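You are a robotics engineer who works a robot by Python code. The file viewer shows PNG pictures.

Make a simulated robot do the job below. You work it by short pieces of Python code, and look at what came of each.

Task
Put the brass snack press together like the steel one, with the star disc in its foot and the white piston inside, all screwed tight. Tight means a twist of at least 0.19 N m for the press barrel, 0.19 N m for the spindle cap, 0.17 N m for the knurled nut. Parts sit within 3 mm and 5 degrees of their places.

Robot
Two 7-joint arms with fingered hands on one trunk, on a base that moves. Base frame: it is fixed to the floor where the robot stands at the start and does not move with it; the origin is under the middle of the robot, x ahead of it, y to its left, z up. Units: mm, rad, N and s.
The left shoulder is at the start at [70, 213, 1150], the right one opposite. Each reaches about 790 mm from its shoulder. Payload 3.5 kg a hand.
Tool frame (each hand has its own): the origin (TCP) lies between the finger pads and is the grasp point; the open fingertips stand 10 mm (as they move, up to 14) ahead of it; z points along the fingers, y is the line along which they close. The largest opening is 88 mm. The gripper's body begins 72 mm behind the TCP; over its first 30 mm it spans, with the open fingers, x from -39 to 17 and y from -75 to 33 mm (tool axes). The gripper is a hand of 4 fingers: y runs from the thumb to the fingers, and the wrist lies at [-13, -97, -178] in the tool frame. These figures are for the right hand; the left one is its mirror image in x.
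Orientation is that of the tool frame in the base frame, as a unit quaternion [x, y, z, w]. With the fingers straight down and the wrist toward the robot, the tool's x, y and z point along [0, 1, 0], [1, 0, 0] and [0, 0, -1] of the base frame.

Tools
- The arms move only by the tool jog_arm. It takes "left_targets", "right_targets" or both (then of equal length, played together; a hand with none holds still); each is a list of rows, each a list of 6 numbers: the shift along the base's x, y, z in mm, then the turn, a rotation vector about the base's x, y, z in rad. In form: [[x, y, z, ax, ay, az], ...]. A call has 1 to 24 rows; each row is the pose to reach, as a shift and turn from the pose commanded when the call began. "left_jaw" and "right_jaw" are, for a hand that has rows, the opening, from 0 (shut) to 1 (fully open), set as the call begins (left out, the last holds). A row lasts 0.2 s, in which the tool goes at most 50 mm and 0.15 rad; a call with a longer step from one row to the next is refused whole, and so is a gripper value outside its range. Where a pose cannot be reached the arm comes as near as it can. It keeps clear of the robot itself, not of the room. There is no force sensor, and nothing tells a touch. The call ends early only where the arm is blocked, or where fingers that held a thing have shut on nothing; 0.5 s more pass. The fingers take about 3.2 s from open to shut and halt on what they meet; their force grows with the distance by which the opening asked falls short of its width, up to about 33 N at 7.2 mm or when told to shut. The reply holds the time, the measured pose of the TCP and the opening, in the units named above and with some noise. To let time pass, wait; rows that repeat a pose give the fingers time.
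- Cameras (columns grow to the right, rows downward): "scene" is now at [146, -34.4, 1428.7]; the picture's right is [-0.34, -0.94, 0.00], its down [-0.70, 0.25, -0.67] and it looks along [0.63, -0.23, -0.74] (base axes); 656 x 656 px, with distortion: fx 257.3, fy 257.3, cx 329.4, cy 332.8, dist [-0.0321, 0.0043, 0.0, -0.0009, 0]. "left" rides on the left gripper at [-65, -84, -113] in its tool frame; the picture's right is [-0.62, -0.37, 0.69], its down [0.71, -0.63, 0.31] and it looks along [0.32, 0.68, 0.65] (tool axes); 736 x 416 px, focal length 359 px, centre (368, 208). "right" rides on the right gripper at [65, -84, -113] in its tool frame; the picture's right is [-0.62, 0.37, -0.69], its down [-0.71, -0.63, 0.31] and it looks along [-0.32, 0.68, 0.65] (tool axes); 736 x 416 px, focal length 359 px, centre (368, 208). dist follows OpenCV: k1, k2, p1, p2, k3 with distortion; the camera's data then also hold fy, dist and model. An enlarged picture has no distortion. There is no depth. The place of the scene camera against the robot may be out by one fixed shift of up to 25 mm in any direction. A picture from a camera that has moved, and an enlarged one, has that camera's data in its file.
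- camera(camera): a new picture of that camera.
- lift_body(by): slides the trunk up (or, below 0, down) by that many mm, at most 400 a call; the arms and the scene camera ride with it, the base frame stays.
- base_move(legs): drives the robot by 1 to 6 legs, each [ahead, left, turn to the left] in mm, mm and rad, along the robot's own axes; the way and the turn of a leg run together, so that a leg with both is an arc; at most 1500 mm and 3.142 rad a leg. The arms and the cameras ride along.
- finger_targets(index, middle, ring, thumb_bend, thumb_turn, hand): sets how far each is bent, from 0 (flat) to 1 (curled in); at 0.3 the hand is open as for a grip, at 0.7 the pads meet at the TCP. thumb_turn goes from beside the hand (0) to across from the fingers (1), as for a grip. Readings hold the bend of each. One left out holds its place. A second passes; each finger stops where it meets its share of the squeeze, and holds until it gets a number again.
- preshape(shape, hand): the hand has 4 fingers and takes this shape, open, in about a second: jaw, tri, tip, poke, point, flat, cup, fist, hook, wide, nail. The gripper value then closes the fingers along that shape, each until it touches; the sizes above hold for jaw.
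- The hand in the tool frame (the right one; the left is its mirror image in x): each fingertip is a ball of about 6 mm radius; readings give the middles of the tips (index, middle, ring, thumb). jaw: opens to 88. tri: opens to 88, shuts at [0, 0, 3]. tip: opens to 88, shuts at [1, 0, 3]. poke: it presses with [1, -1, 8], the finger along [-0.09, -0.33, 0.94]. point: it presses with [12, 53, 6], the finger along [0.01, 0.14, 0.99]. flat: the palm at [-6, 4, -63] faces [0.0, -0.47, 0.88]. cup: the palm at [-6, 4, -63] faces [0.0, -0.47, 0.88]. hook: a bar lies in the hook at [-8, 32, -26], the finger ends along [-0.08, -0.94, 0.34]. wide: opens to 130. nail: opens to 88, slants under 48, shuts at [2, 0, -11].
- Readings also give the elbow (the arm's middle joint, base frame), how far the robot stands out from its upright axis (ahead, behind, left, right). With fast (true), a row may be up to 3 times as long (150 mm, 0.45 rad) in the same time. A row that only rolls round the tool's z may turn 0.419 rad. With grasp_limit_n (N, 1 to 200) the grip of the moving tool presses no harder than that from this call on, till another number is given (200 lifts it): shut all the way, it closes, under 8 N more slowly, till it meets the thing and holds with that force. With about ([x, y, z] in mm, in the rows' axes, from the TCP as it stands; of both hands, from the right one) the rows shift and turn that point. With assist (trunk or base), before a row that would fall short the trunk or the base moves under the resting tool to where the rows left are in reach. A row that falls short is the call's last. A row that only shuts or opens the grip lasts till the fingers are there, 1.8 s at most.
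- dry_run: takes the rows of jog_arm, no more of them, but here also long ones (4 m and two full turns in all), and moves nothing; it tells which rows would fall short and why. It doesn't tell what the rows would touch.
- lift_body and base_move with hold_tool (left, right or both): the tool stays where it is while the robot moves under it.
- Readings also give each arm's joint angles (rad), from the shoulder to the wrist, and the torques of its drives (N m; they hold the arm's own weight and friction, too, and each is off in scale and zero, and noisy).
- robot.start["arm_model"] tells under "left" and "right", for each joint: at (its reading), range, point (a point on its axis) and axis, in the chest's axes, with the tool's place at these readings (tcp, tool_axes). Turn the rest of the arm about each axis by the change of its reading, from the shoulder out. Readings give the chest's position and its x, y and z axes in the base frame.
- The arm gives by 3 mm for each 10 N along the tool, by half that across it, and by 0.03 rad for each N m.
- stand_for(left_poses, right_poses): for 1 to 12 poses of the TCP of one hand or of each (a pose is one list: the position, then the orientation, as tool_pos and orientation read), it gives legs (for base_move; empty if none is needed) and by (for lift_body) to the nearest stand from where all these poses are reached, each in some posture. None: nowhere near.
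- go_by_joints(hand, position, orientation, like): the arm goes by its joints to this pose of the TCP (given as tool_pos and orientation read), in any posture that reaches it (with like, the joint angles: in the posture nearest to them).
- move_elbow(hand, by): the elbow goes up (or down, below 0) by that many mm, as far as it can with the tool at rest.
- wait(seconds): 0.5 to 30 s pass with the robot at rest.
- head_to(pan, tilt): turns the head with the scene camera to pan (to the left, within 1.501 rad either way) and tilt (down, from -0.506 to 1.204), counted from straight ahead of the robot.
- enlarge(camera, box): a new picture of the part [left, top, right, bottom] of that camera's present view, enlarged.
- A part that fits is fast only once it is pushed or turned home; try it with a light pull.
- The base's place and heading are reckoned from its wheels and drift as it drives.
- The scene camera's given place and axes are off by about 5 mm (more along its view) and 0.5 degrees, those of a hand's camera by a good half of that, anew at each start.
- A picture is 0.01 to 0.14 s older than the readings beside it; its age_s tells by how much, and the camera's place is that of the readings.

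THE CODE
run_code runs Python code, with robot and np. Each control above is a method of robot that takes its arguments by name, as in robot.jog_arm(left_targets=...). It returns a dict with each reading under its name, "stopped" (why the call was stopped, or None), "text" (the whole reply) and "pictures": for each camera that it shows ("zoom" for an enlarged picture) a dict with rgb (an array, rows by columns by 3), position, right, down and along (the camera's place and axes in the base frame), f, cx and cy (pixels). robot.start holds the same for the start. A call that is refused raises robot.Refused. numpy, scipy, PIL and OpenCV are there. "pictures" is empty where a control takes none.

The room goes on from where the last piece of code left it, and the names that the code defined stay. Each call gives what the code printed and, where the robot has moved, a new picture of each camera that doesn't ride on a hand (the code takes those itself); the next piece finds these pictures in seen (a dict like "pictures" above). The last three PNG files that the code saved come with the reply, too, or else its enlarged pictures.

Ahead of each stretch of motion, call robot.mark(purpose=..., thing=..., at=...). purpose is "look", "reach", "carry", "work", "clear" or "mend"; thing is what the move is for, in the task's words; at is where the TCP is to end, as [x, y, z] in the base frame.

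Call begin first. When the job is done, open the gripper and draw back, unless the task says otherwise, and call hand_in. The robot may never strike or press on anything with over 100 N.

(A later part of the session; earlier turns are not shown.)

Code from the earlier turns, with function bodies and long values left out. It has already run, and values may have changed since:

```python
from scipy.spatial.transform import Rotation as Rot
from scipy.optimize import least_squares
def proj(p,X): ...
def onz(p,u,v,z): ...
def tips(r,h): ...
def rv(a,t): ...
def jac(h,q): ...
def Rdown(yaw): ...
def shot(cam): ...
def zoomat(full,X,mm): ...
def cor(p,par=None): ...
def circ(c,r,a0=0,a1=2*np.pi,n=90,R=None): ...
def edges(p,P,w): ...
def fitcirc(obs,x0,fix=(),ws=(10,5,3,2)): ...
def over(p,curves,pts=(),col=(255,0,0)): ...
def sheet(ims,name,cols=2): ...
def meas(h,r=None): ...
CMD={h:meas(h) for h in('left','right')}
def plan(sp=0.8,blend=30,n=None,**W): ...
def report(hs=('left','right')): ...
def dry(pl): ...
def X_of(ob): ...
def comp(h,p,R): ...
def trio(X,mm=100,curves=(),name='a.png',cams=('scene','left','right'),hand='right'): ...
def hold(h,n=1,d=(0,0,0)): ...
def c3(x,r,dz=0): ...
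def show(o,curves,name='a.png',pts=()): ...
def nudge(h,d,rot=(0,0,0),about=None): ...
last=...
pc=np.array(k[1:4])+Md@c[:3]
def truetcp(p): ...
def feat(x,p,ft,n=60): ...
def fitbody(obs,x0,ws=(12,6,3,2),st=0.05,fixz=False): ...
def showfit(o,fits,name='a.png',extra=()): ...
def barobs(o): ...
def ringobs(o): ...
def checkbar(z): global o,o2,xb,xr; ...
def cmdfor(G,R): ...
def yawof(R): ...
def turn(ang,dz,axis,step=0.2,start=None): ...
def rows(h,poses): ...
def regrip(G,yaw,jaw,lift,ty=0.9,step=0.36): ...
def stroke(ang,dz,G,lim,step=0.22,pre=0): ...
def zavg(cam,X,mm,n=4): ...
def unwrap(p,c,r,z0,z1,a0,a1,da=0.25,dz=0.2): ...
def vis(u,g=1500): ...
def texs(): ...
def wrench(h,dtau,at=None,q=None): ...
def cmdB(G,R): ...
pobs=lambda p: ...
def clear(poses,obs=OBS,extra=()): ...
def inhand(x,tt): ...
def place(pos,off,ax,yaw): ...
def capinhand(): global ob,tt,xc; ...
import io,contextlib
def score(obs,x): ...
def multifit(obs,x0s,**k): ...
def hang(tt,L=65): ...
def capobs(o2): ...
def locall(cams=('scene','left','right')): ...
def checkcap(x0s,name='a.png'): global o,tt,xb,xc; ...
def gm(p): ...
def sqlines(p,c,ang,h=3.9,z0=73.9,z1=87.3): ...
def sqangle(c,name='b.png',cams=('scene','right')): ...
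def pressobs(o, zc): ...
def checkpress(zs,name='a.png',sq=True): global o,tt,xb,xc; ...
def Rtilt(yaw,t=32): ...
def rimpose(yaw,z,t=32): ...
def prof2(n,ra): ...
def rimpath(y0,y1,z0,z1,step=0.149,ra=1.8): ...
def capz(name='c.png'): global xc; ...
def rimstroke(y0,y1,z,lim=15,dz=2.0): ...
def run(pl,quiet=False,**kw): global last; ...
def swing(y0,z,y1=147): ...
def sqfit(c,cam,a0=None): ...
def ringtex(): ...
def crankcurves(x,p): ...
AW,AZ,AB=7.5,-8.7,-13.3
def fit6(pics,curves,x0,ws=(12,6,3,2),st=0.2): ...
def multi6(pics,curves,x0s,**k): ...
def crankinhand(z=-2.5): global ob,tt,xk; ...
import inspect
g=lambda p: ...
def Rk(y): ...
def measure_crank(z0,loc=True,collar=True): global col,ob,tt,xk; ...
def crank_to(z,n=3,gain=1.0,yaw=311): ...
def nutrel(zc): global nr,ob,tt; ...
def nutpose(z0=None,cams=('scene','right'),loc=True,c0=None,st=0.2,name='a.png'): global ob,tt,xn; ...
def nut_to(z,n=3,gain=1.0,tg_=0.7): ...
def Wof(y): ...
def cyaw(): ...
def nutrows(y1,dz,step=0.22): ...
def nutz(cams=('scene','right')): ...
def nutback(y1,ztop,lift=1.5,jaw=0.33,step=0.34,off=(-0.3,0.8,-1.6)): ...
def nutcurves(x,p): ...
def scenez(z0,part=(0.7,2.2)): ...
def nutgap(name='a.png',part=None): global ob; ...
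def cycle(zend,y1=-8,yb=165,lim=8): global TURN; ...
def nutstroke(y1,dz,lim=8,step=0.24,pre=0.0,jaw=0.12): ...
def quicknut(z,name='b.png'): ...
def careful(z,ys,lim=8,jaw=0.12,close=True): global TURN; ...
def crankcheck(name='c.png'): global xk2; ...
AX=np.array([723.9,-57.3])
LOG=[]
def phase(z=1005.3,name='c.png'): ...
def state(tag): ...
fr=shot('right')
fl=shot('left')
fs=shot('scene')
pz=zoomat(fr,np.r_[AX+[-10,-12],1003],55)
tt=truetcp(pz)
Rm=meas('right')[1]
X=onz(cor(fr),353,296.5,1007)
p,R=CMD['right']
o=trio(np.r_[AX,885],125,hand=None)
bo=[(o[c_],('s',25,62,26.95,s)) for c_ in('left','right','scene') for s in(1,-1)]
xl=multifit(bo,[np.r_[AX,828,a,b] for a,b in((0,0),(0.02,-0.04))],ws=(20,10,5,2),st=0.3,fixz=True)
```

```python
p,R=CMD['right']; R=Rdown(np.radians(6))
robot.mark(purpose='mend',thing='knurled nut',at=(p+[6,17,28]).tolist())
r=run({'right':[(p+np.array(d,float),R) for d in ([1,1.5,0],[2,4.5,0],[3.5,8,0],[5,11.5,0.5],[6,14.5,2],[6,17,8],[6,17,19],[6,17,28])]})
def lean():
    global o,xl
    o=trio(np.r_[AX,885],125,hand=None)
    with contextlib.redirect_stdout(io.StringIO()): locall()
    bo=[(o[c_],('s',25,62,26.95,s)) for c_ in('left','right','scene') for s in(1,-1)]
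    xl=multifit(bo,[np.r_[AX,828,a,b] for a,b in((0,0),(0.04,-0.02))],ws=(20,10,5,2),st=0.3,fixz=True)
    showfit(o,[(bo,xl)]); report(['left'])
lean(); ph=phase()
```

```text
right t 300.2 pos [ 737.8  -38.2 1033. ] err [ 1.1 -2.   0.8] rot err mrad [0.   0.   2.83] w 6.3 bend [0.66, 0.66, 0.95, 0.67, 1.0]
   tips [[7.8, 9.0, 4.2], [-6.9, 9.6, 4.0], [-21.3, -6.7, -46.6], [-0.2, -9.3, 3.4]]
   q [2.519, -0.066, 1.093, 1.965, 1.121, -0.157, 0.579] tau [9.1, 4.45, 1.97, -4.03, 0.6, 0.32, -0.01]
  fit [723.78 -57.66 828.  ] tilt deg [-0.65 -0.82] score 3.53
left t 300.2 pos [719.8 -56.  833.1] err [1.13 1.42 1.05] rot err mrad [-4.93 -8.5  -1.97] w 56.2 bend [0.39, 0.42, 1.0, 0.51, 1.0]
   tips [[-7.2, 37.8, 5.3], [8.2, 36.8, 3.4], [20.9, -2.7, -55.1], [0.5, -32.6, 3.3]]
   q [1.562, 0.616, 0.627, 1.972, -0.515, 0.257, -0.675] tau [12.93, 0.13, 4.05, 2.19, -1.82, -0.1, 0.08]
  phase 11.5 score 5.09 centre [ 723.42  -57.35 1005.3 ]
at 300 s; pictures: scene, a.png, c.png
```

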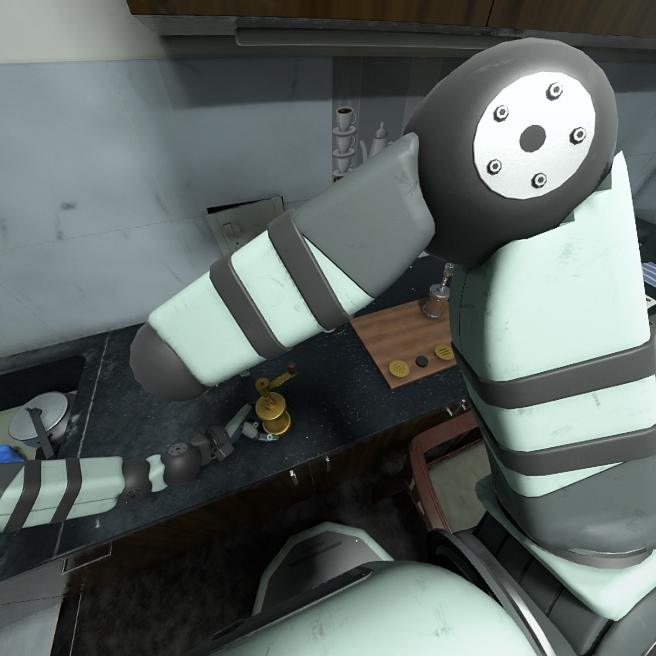

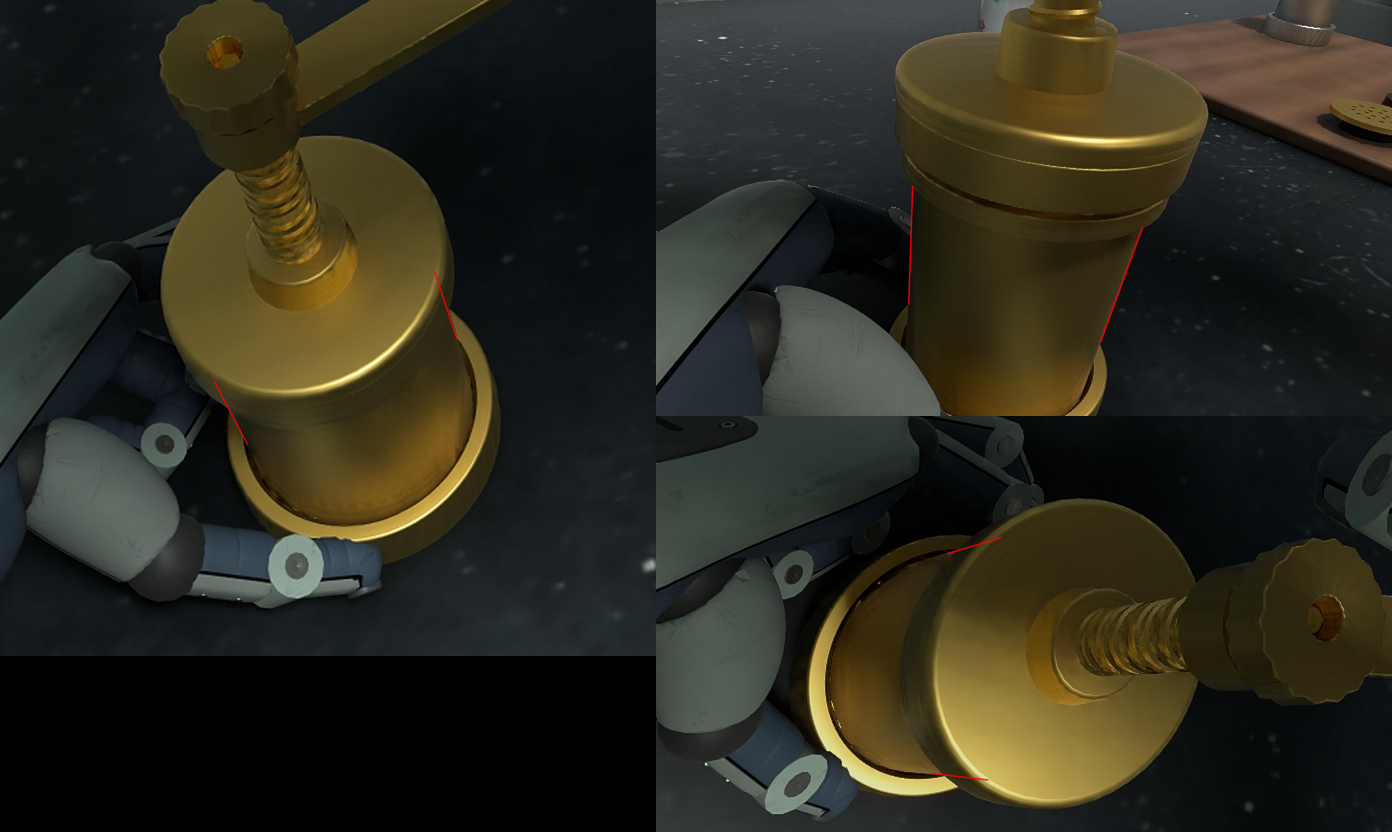

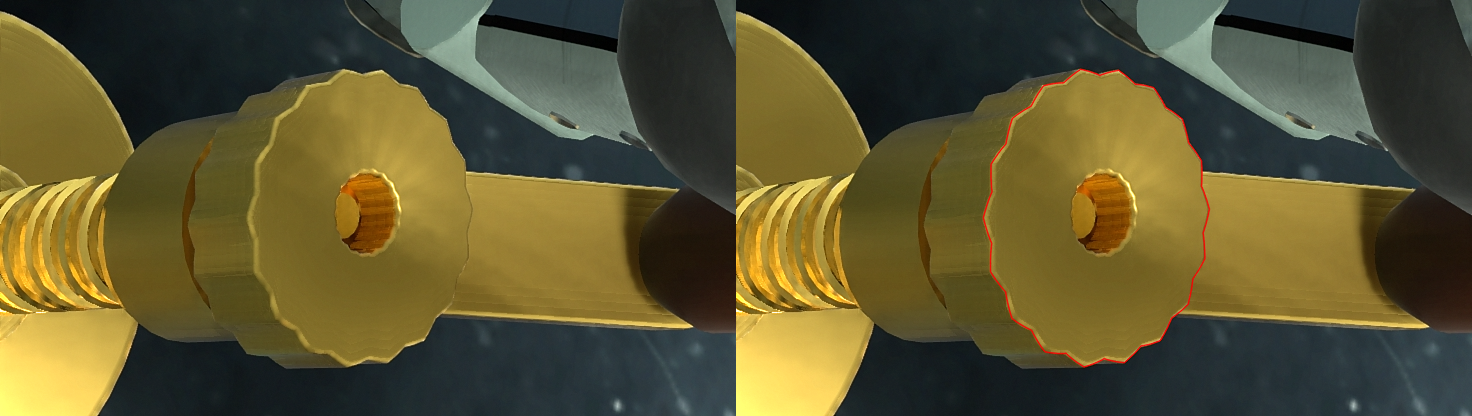

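```python
AX=np.array([723.5,-57.3])
nutpose(1005.2,st=0.02,loc=False); nutz(); crankcheck()
# joint-7 axis against the vertical, and its lever to the nut
for d in LOG:
    q=np.array(d['r']['right_joint angles']); p_,R_,J,Ps=jac('right',q); A=np.array(d['r']['chest axes']).T
    print(d['tag'],'axis7',A@J[3:,6],'lever mm',A@J[:3,6],'tau',d['r']['right_joint torques'],'L',d['r']['left_joint torques'])
p_,R_,J,Ps=jac('left',np.array(last['left_joint angles'])); A=np.array(last['chest axes']).T; print('left axes z',(A@J[3:])[2]); print((A@J[:3]))
state('free')
```

```text
fit [ 723.48  -57.3  1005.11] tilt,yaw deg [-0.11 -1.53 11.83] score 3.83
  knurl phase 11.8 rel hand 5.7 hand yaw 6.2 inhand (array([-20.49, -17.65,  28.96]), array([ 0.  , -0.03, -1.  ])) tt [ 738.83  -35.04 1034.06] tt-cmd [2.13 1.16 1.86]
  z if on axis [('scene', np.float64(1005.07), 'side', 0.01), ('right', np.float64(1005.09), 'side', 0.02)]
  fit [723.8  -57.42 991.63] tilt,yaw deg [  1.82  -0.87 306.11] score 2.87
11N axis7 [ 0.43  0.43 -0.8 ] lever mm [-14.17  27.99   7.34] tau [8.73, 0.96, 2.49, -3.08, 0.25, 0.19, 0.02] L [12.75, 1.37, 3.82, 2.02, -1.73, 0.01, 0.09]
20N -9 axis7 [ 0.49  0.35 -0.8 ] lever mm [-9.48 29.9   7.35] tau [9.75, 1.57, 3.09, -3.39, 0.18, 0.19, 0.07] L [12.27, 0.8, 4.32, 1.27, -1.88, 0.1, 0.15]
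20N -19 axis7 [ 0.54  0.26 -0.8 ] lever mm [-4.32 31.06  7.37] tau [8.91, 2.27, 2.51, -3.2, 0.35, 0.1, 0.21] L [12.72, 1.34, 4.25, 1.82, -1.74, -0.07, 0.12]
20N -29 axis7 [ 0.58  0.17 -0.8 ] lever mm [ 1.23 31.33  7.38] tau [8.71, 3.08, 2.23, -3.34, 0.38, 0.06, 0.25] L [12.91, 0.97, 3.81, 1.66, -1.56, 0.11, 0.16]
20N -39 axis7 [ 0.6   0.06 -0.79] lever mm [ 6.87 30.57  7.48] tau [8.5, 3.77, 2.6, -2.8, 0.33, -0.19, 0.0] L [11.56, 1.89, 3.1, 0.31, -1.08, 0.62, 0.13]
left axes z [ 0.    1.    0.01 -0.58 -0.32  0.87  0.43]
[[ 296.45   93.53  255.2  -324.47 -134.61  134.8     9.8 ]
 [ 102.6   403.6  -179.59 -315.96   33.06  139.85   -9.83]
 [ 348.42   -2.56  381.16  113.69 -236.46  -57.93   29.01]]
  phase 11.5 score 5.21 centre [ 723.38  -57.25 1005.3 ]
    free yaw 6.0 left turn mrad [-2.4  -3.49 -0.7 ] right vs cmd mrad [ 9.14  1.16 -3.61] tips [[7.8, 9.0, 4.2], [-6.9, 9.6, 4.0], [-21.3, -6.7, -46.6], [-0.2, -9.3, 3.4]] rtau [0.6, 0.32, -0.01] ltau [-1.82, -0.1, 0.08] ltips [0.5, -32.6, 3.3]
at 300 s; pictures: a.png, c.png
```

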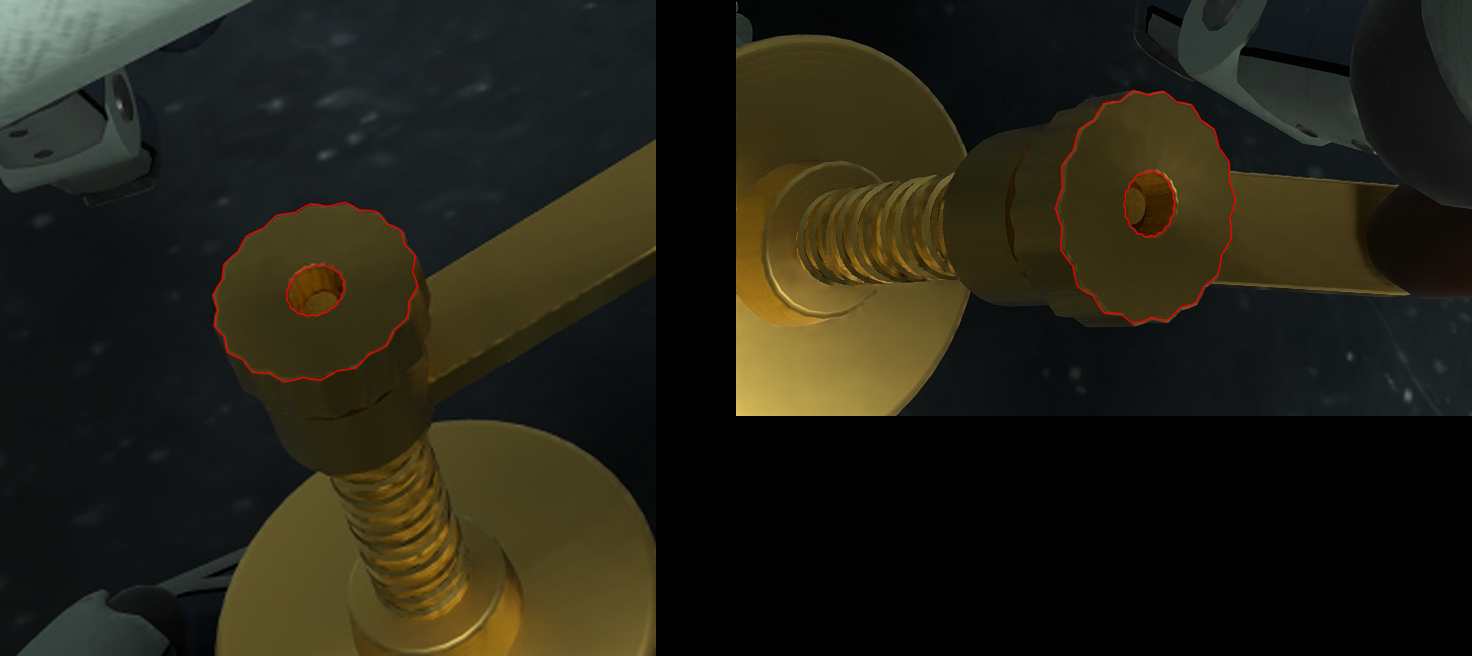

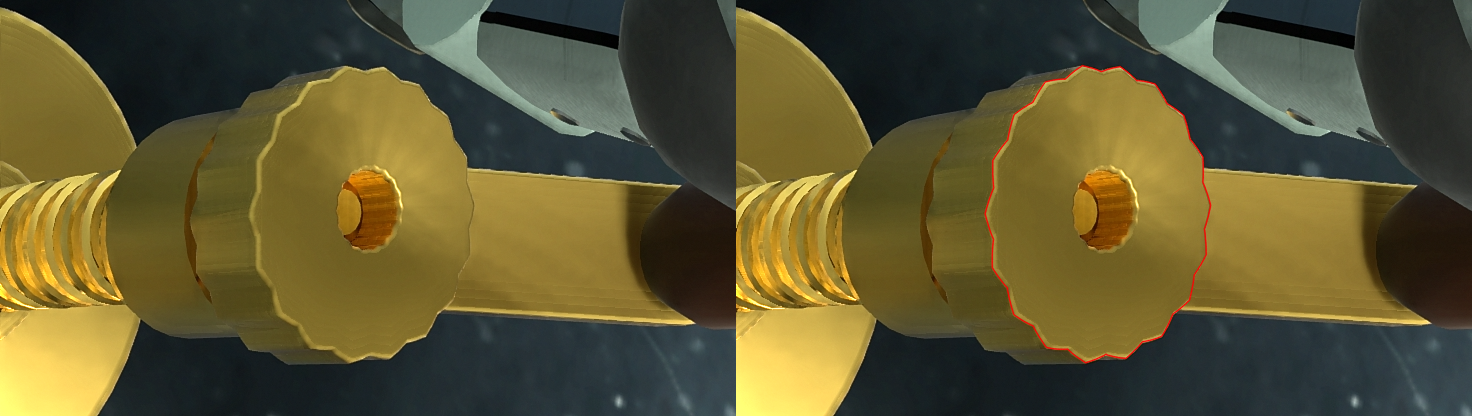

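```python
def bright(cam,X,mm,n=4):
    f=shot(cam); ps=[zoomat(f,X,mm) for _ in range(n)]; p=dict(ps[0]); im=np.mean([q['rgb'].astype(np.float32) for q in ps],0)
    p['rgb']=np.clip(im*min(2.5,170/np.percentile(im[...,0],93)),0,255).astype(np.uint8)
    for k in list(p):
        if k.startswith('_') and k not in('_k','_M'): del p[k]
    return p
def armcurves(x,p):
    R=Rot.from_rotvec([x[3],x[4],0]).as_matrix()@rv([0,0,1],x[5]); c=R.T@(p['position']-x[:3]); a=np.arctan2(c[1],c[0]); L=[]
    for s in(1,-1):
        z=AB if s*c[1]>7.5 else AZ; L.append(np.linspace([20,s*AW,z],[54,s*AW,z],50))
    L.append(circ([0,0,-13.7],10.5,a-1.0,a+1.0,40))
    return [x[:3]+P@R.T for P in L]
def crankfit():
    global pc,xk3
    pc={k:bright(k,np.r_[AX+[17,-23],985],100 if k=='scene' else 62) for k in('scene','right')}
    cs={k:cor(p) for k,p in pc.items()}
    def X(y): # y: dx,dy,z,pitch,roll,yaw
        d=np.array([np.cos(y[5]),np.sin(y[5])]); t=y[3]*np.array([-d[1],d[0]])+y[4]*d; return np.r_[AX+y[:2],y[2],t,y[5]]
    y=np.r_[0,0,991.6,0.02,0,np.radians(307)]
    for w in(8,4,3,2):
        D={k:[edges(c,P,w) for P in armcurves(X(y),c)] for k,c in cs.items()}
        f=lambda y: np.r_[np.concatenate([((proj(cs[k],P)-E)*n).sum(1)[ok] for k in cs for P,(E,n,ok) in zip(armcurves(X(y),cs[k]),D[k])]),y[:2]/0.1,y[4]/0.005]
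        y=least_squares(f,y,loss='soft_l1',f_scale=1,x_scale=[1,1,1,.03,.03,.03]).x
    xk3=X(y); print('offset',y[:2],'z',y[2],'pitch,roll,yaw',np.degrees(y[3:]))
    sheet([over(pc[k],armcurves(xk3,cs[k])) for k in pc],'a.png')
crankfit()
```

```text
offset [-0.2  0.2] z 990.9005938182894 pitch,roll,yaw [ -0.5    1.65 306.48]
at 300 s; pictures: a.png
```

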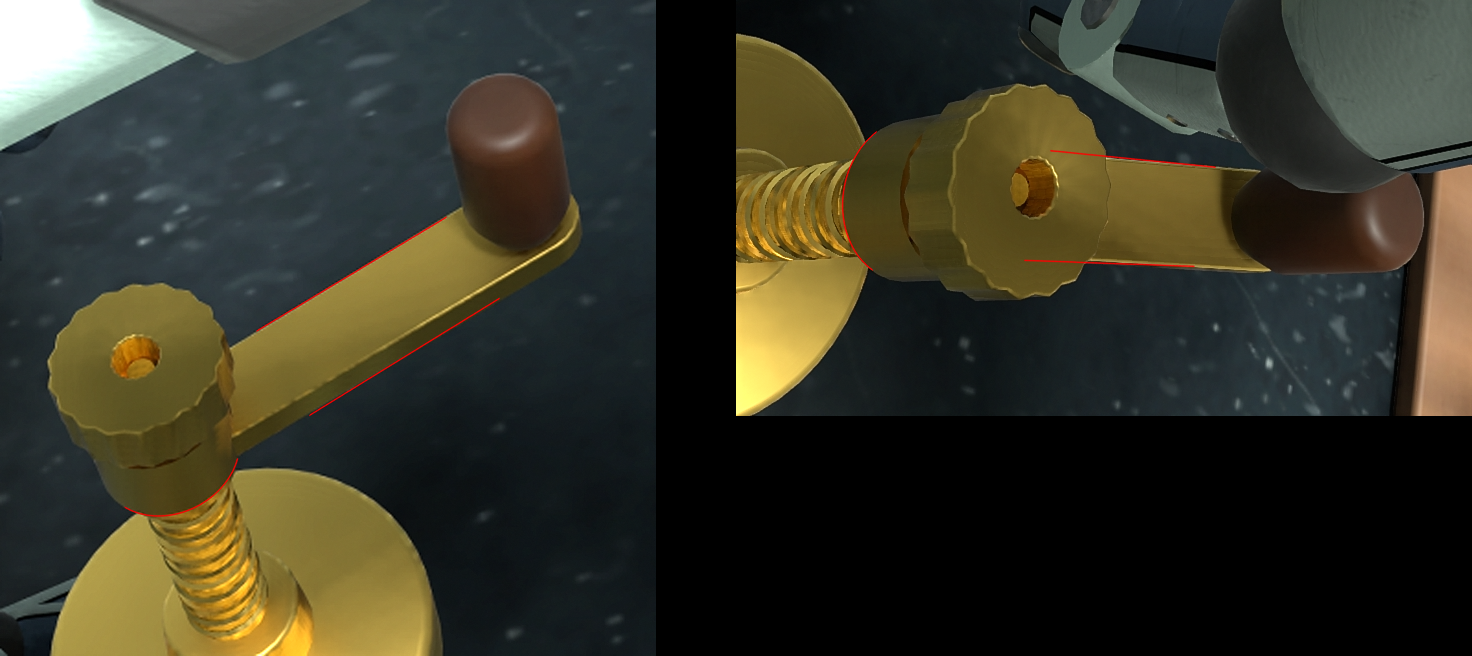

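```python
R50=Rdown(np.radians(50)); G=np.r_[AX,1005.1]-R50@np.array([0.3,0.8,-1.6])-np.array([1.2,1.9,0.5])
robot.mark(purpose='mend',thing='knurled nut',at=G.tolist())
pl=plan(0.8,12,right=[(G+[0,0,26],R50),(G+[0,0,14],R50)]); pl['right']+= [(G+[0,0,d],R50) for d in(9,4,1,0)]
print(np.array([np.r_[p,yawof(R)] for p,R in pl['right']]))
if 'every row is in reach' in dry(pl)['text']:
    r=run(pl,right_jaw=0.36,grasp_limit_n=20); quicknut(1005.1); LOG=[]; state('open')
    def ihand():
        p=bright('right',np.r_[AX,1005.1],38,2); h=fitcirc([(p,'all')],np.r_[AX,1005.1,3.52],fix=(2,3),ws=(24,10,4,2))[0]; v=meas('right')[1].T@(h[:3]-truetcp(p)); print('    in hand',v,'nut',h[:2]); return v
    ihand()
```

```text
[[ 736.23  -36.96 1032.1     7.37]
 [ 734.84  -39.21 1031.79   11.48]
 [ 732.55  -42.92 1031.3    18.33]
 [ 730.29  -46.6  1030.8    25.19]
 [ 728.03  -50.26 1030.31   32.04]
 [ 725.76  -53.94 1029.82   38.89]
 [ 723.46  -57.66 1029.32   45.74]
 [ 722.08  -59.9  1024.97   49.81]
 [ 722.02  -60.01 1017.     50.  ]
 [ 722.02  -60.01 1012.     50.  ]
 [ 722.02  -60.01 1007.     50.  ]
 [ 722.02  -60.01 1004.     50.  ]
 [ 722.02  -60.01 1003.     50.  ]]
every row is in reach
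right fingertips at the last pose, as now bent (base frame): [[723.0, -50.0, 1000.0], [735.0, -58.0, 1000.0], [735.0, -80.0, 1051.0], [717.0, -69.0, 1001.0]]
right t 303.1 pos [ 723.2  -61.2 1004.8] err [ 1.18 -1.19  1.8 ] rot err mrad [ 1.88 -0.68  2.13] w 30.4 bend [0.56, 0.55, 0.95, 0.56, 1.0]
   tips [[8.0, 21.1, 4.0], [-7.0, 22.4, 3.6], [-21.3, -6.7, -46.6], [-0.3, -22.9, 2.7]]
   q [2.417, 0.332, 1.011, 2.234, 0.733, 0.141, -0.246] tau [9.21, 0.58, 3.26, -3.16, -0.17, 0.47, 0.01]
yaw 50 rel 1.4 phase 11.5 nut [ 722.13  -57.69 1006.69] ih [ 3.6   0.4  -2.75] rotz 2.1 w 30.4 tau567 [-0.17, 0.47, 0.01] left rot [-4.93 -8.5  -1.97]
  phase 11.5 score 5.42 centre [ 723.41  -57.44 1005.3 ]
    open yaw 50.0 left turn mrad [0. 0. 0.] right vs cmd mrad [0. 0. 0.] tips [[8.0, 21.1, 4.0], [-7.0, 22.4, 3.6], [-21.3, -6.7, -46.6], [-0.3, -22.9, 2.7]] rtau [-0.17, 0.47, 0.01] ltau [-1.8, -0.13, 0.11] ltips [0.5, -32.6, 3.3]
    in hand [ 2.83  1.64 -1.15] nut [723.5  -57.24]
at 303 s; pictures: scene, a.png, b.png, c.png
```

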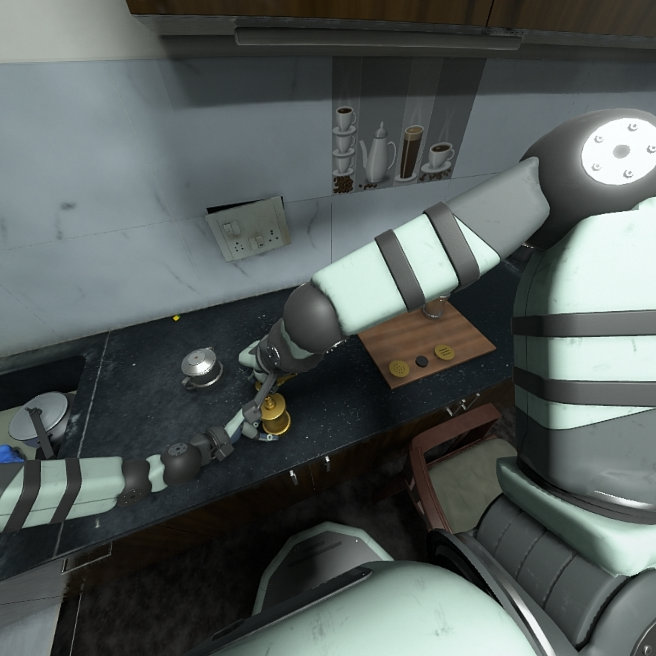

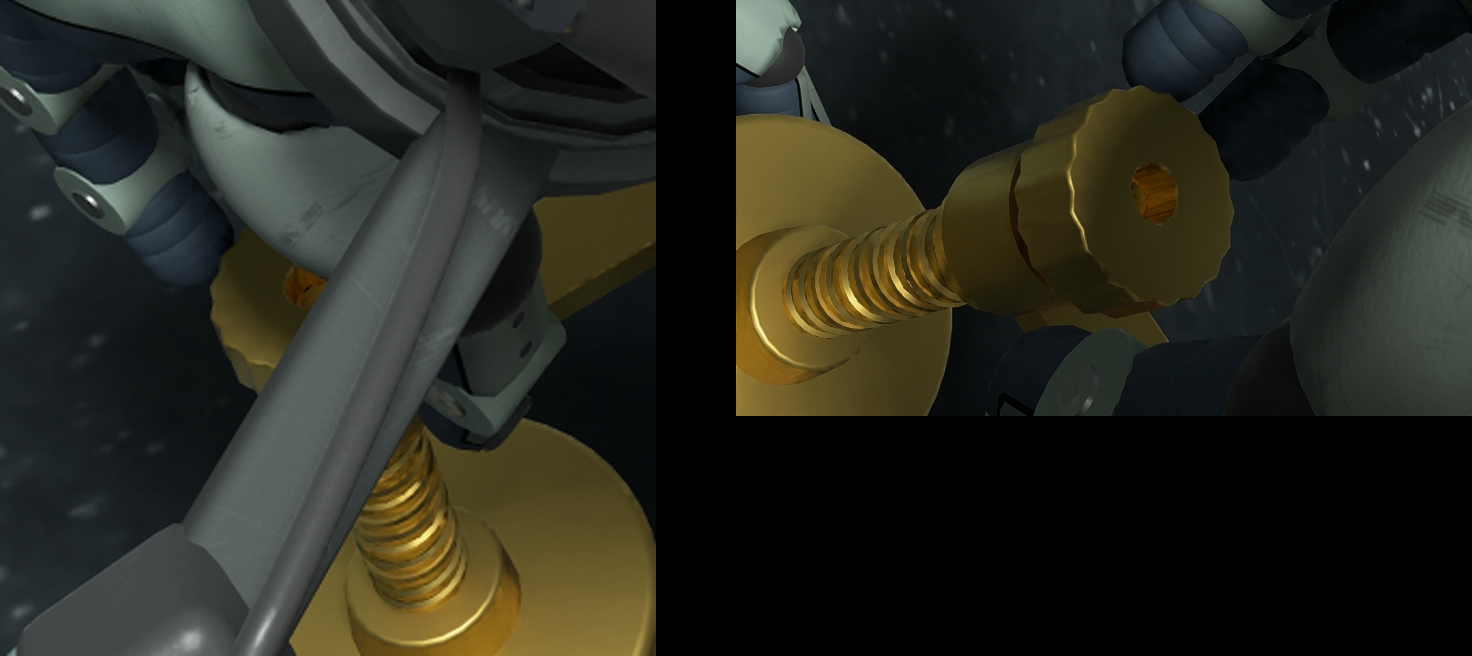

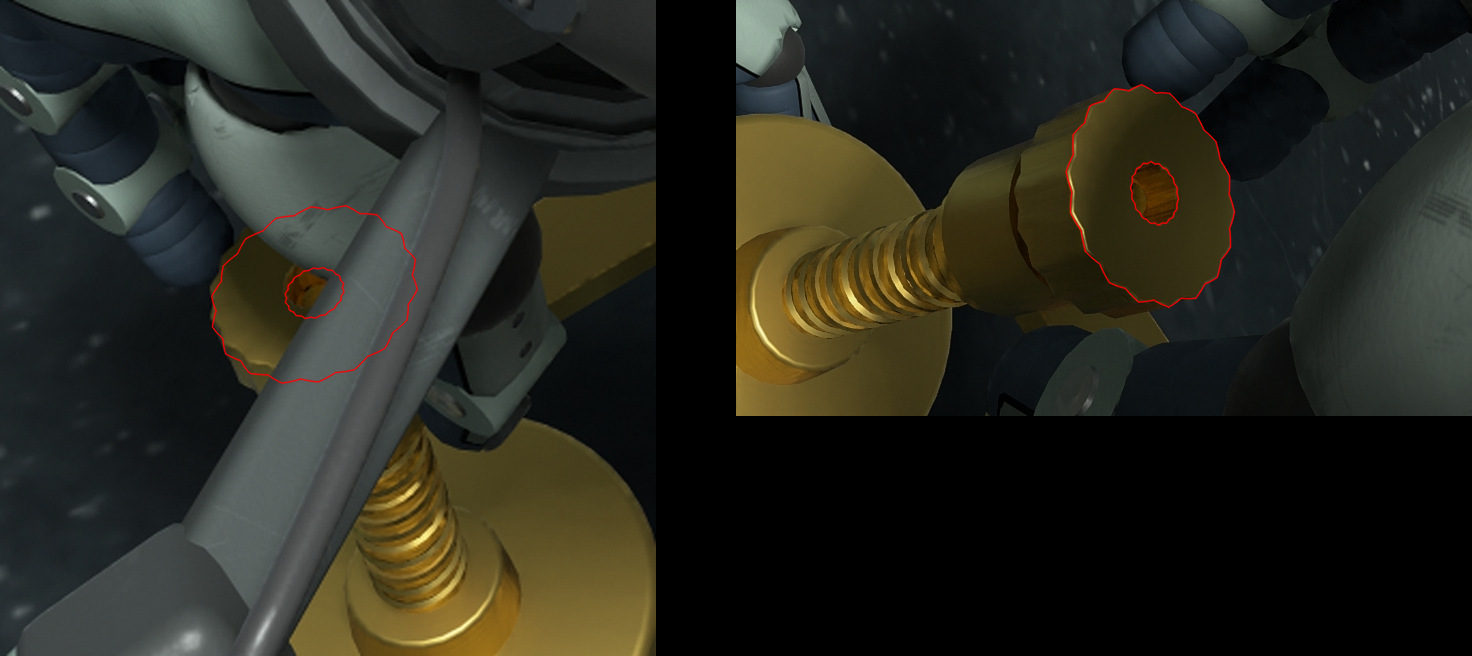

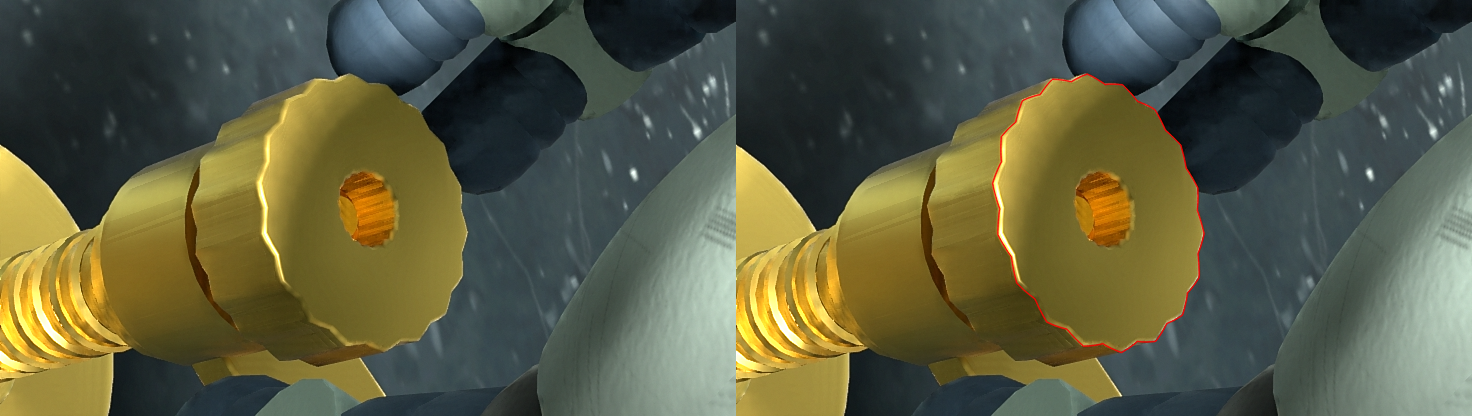

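```python
p,R=CMD['right']; tg=(p+R@[2.0,0.6,0.3],R)
run({'right':[((p+tg[0])/2,R),tg]},quiet=True,right_jaw=0.28); state('centred'); v=ihand()
if abs(v[0]-0.4)<0.9 and abs(v[1]-0.9)<1.3:
    run(hold('right',1),quiet=True,right_jaw=0.12,grasp_limit_n=22); state('closed'); v=ihand()
```

```text
phase 11.5 score 4.58 centre [ 723.39  -57.39 1005.3 ]
    centred yaw 50.0 left turn mrad [-0.    0.13 -0.1 ] right vs cmd mrad [-0.3  -0.03  0.29] tips [[7.1, 17.4, 3.6], [-7.4, 17.4, 3.2], [-21.3, -6.7, -46.6], [0.5, -16.8, 1.3]] rtau [-0.12, 0.41, 0.0] ltau [-1.82, -0.18, 0.09] ltips [0.5, -32.6, 3.3]
    in hand [ 0.32  0.9  -1.27] nut [723.54 -57.4 ]
  phase 11.0 score 3.76 centre [ 724.54  -58.25 1005.3 ]
    closed yaw 50.0 left turn mrad [-1.08  3.53  1.1 ] right vs cmd mrad [0.37 0.44 0.65] tips [[7.8, 12.6, 3.1], [-8.6, 13.9, 3.0], [-20.9, -5.7, -52.7], [1.7, -14.6, 2.5]] rtau [0.18, 0.59, -0.03] ltau [-2.03, -0.32, 0.09] ltips [0.5, -32.6, 3.3]
    in hand [-0.52  0.72 -1.72] nut [724.85 -58.24]
at 306 s; pictures: scene, c.png
```

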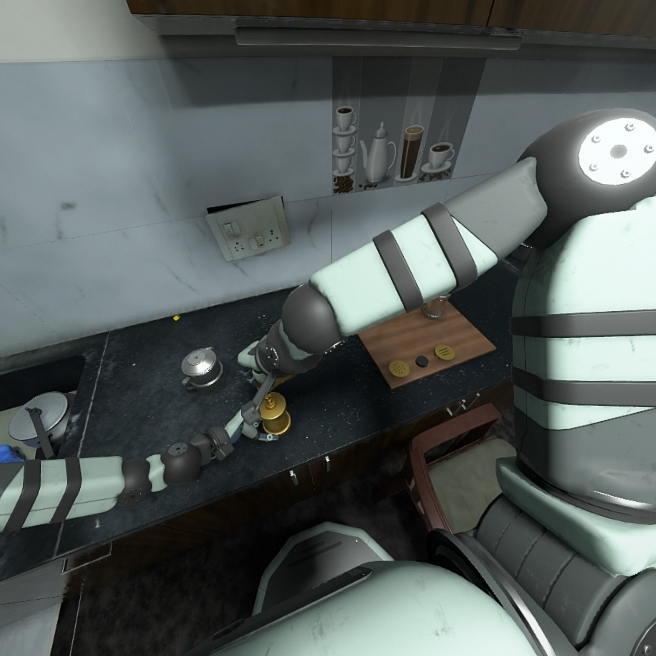

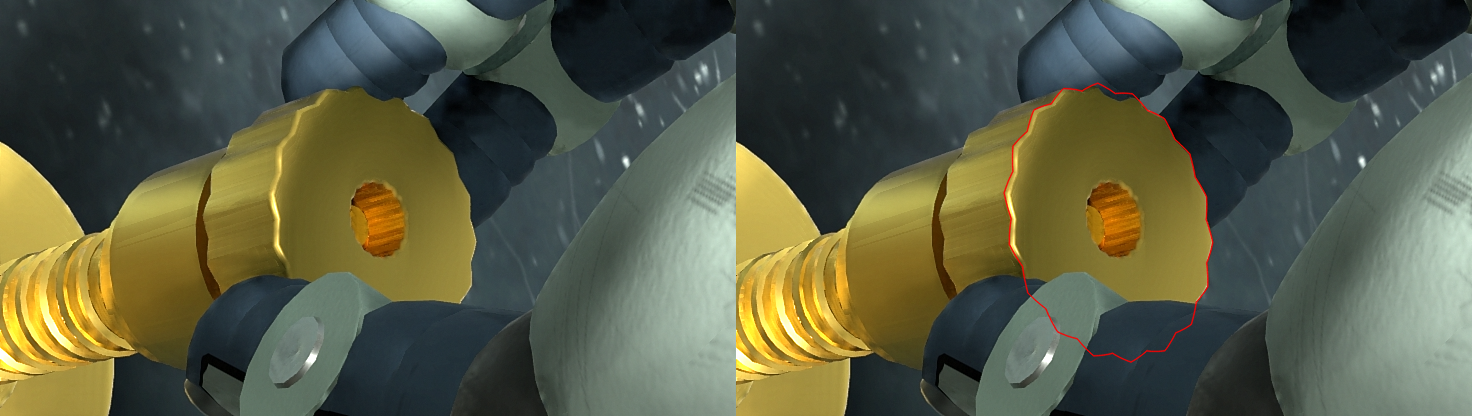

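```python
def twist(deg,dx=0):
    p,R=CMD['right']; tg=nudge('right',R@[dx,0,0],[0,0,-np.radians(deg)],about=p+R@[0,10,0])
    run(plan(0.8,n=3,right=[tg]),quiet=True,right_jaw=0.12,grasp_limit_n=22); state('tw'); return ihand()
v=twist(6,0.6)
```

```text
phase 11.0 score 3.86 centre [ 723.85  -57.56 1005.3 ]
    tw yaw 44.0 left turn mrad [-1.05  3.24 -0.32] right vs cmd mrad [-0.5   3.8   0.49] tips [[7.7, 11.9, 2.6], [-8.6, 13.9, 3.0], [-20.2, -3.5, -54.6], [-0.7, -16.2, 2.4]] rtau [0.3, 0.53, 0.09] ltau [-2.37, -0.3, 0.08] ltips [0.5, -32.6, 3.3]
    in hand [-0.83  0.34 -1.92] nut [723.88 -57.51]
at 307 s; pictures: scene, c.png
```

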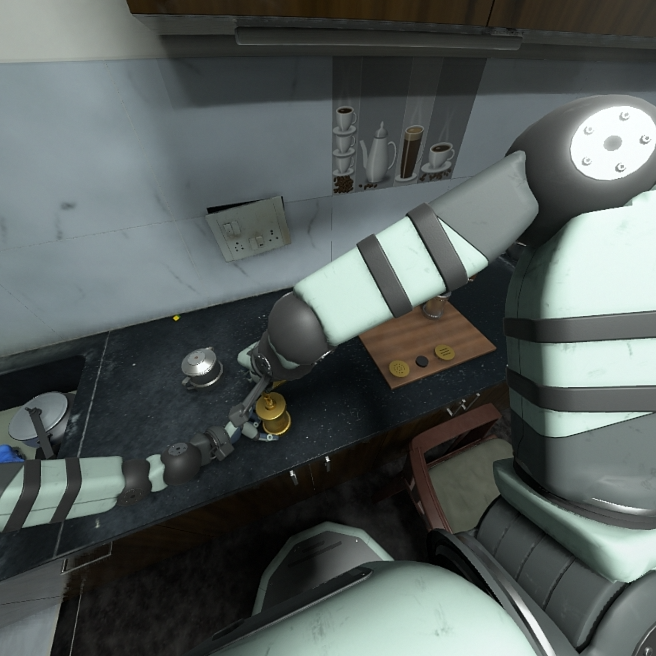

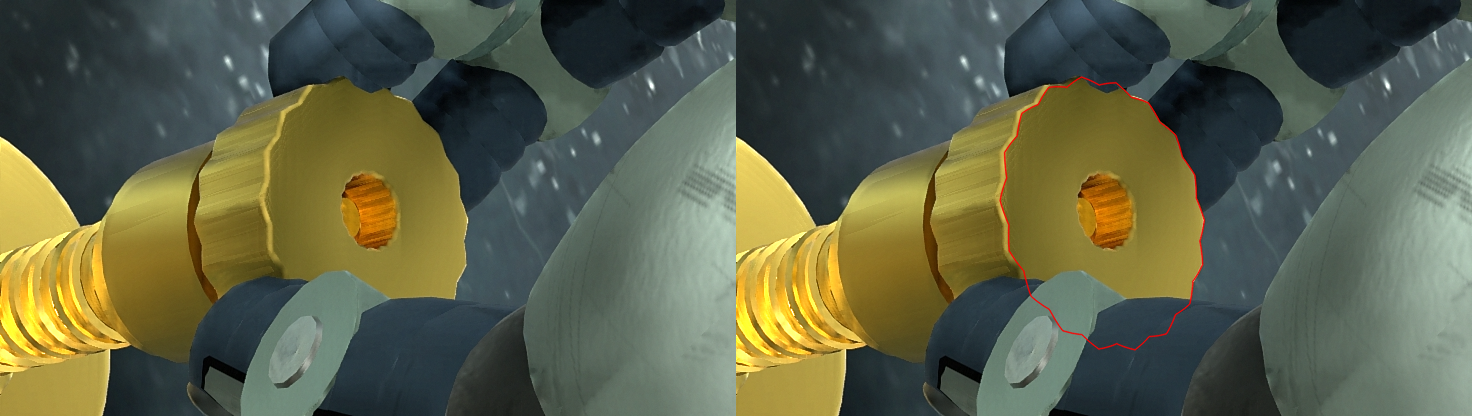

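```python
v=twist(4,0.1)
```

```text
phase 11.0 score 3.86 centre [ 723.22  -57.51 1005.3 ]
    tw yaw 40.0 left turn mrad [-0.98  3.56 -0.68] right vs cmd mrad [-1.7   0.34  6.76] tips [[7.7, 11.9, 2.6], [-8.6, 13.9, 3.0], [-21.4, -2.2, -54.9], [-1.8, -15.2, 2.0]] rtau [-0.07, 0.53, 0.16] ltau [-2.35, -0.21, 0.09] ltips [0.5, -32.6, 3.3]
    in hand [-1.16  0.26 -1.76] nut [723.29 -57.31]
at 308 s; pictures: scene, c.png
```

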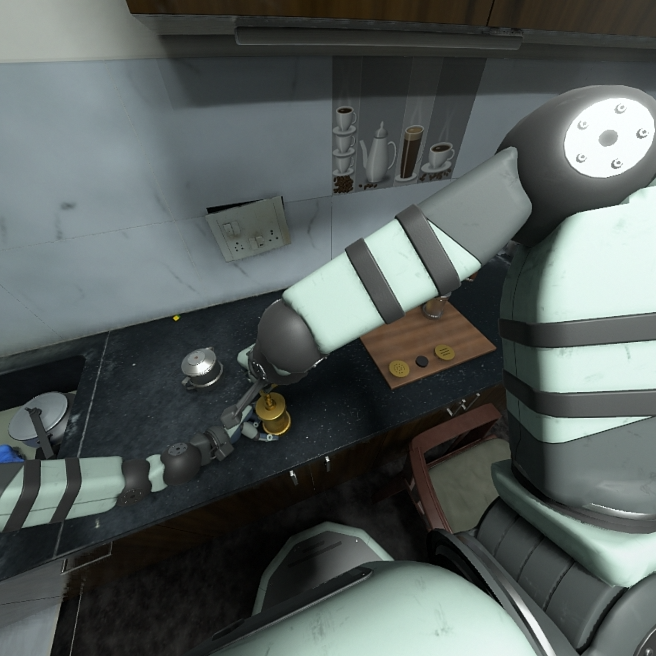

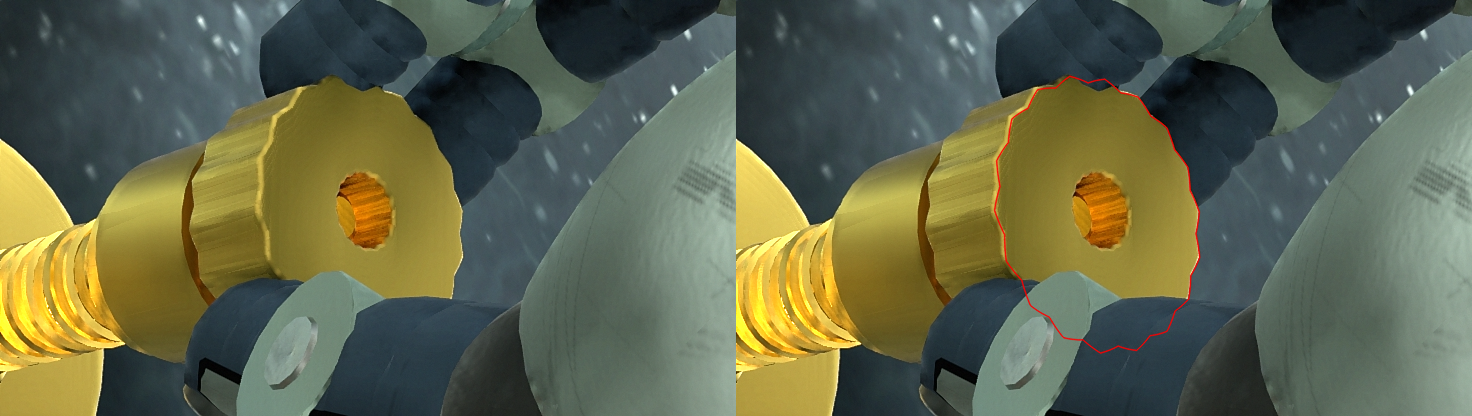

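```python
v=twist(4,0.0)
```

```text
phase 11.0 score 4.02 centre [ 722.99  -56.45 1005.3 ]
    tw yaw 36.0 left turn mrad [-1.08  2.82 -3.12] right vs cmd mrad [4.39 1.16 1.73] tips [[6.3, 11.7, 3.2], [-8.6, 13.9, 3.0], [-21.4, -2.2, -54.9], [-1.8, -15.2, 2.0]] rtau [-0.12, 0.62, 0.19] ltau [-2.17, -0.02, 0.07] ltips [1.1, -33.1, 3.6]
    in hand [-1.53  0.34 -1.62] nut [722.94 -56.39]
at 309 s; pictures: scene, c.png
```

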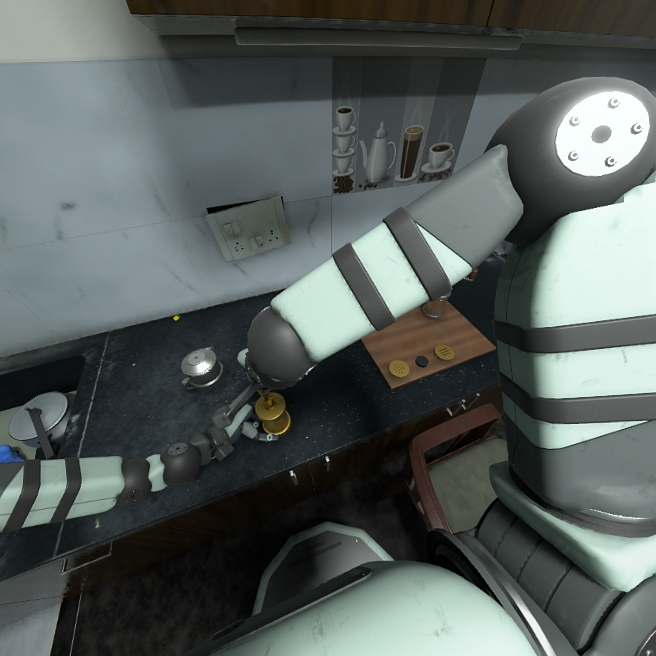

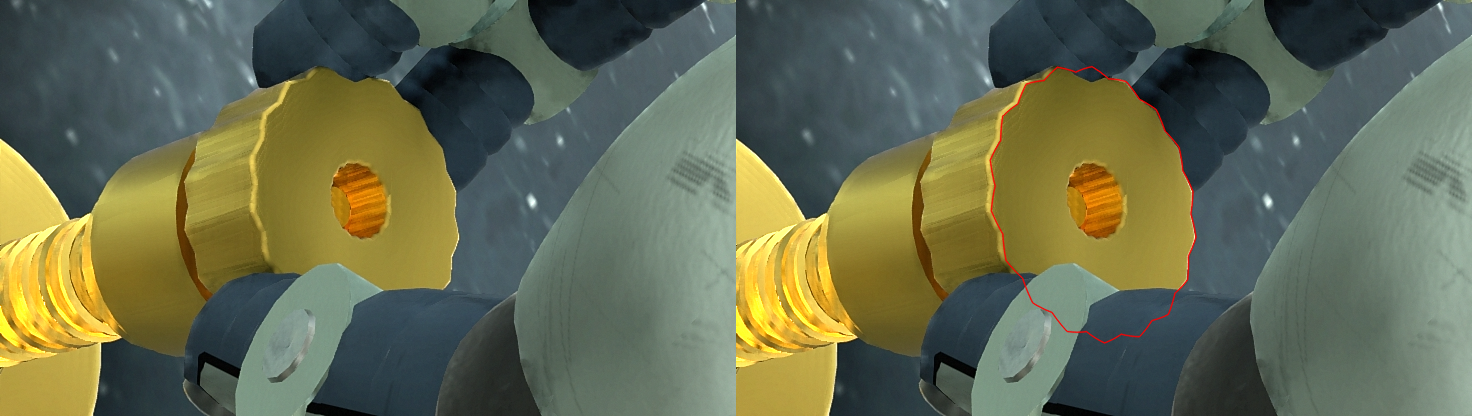

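```python
p,R=CMD['right']; a1=nudge('right',[0,0,0],[0,0,np.radians(4)],about=p+R@[0,10,0]); a2=nudge('right',[0,0,0],[0,0,np.radians(7)],about=p+R@[0,10,0])
robot.mark(purpose='clear',thing='knurled nut',at=(a2[0]+[0,0,40]).tolist())
r=run({'right':[a1,a2,a2,(a2[0]+[0,0,2],a2[1]),(a2[0]+[0,0,10],a2[1]),(a2[0]+[0,0,25],a2[1]),(a2[0]+[0,0,40],a2[1])]},right_jaw=0.55)
with contextlib.redirect_stdout(io.StringIO()): locall()
phase(); lean()
print(CMD['left']); print(tips(last,'left'))
```

```text
right t 311.2 pos [ 721.3  -58.4 1042.9] err [ 1.85 -1.44  0.2 ] rot err mrad [ 3.67 -1.6   1.33] w 48.2 bend [0.48, 0.48, 0.95, 0.5, 1.0]
   tips [[8.1, 30.2, 3.2], [-8.3, 31.1, 3.4], [-21.4, -5.5, -47.2], [-1.0, -31.4, 2.1]]
   q [2.517, 0.297, 1.08, 2.201, 0.831, 0.021, -0.073] tau [8.41, 1.26, 2.96, -3.82, -0.02, 0.47, 0.06]
  phase 11.0 score 5.23 centre [ 723.35  -57.42 1005.3 ]
  fit [723.5  -57.54 828.  ] tilt deg [-0.38 -0.49] score 3.48
left t 311.2 pos [719.7 -56.2 833.2] err [1.03 1.22 1.15] rot err mrad [-6.76 -9.29 -6.38] w 55.5 bend [0.4, 0.42, 1.0, 0.51, 1.0]
   tips [[-7.3, 37.3, 5.4], [7.9, 37.3, 3.7], [20.9, -2.7, -55.1], [-0.3, -33.1, 2.9]]
   q [1.56, 0.616, 0.625, 1.97, -0.515, 0.253, -0.677] tau [12.27, 0.35, 4.18, 1.78, -1.72, 0.06, 0.15]
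(array([718.67, -57.42, 832.05]), array([[-0.03,  1.  ,  0.08],
       [ 0.57,  0.08, -0.82],
       [-0.82,  0.02, -0.57]]))
[[757.43 -61.92 837.39]
 [757.05 -51.89 825.84]
 [712.16   0.62 847.17]
 [686.96 -61.28 830.7 ]]
at 311 s; pictures: scene, c.png, a.png
```

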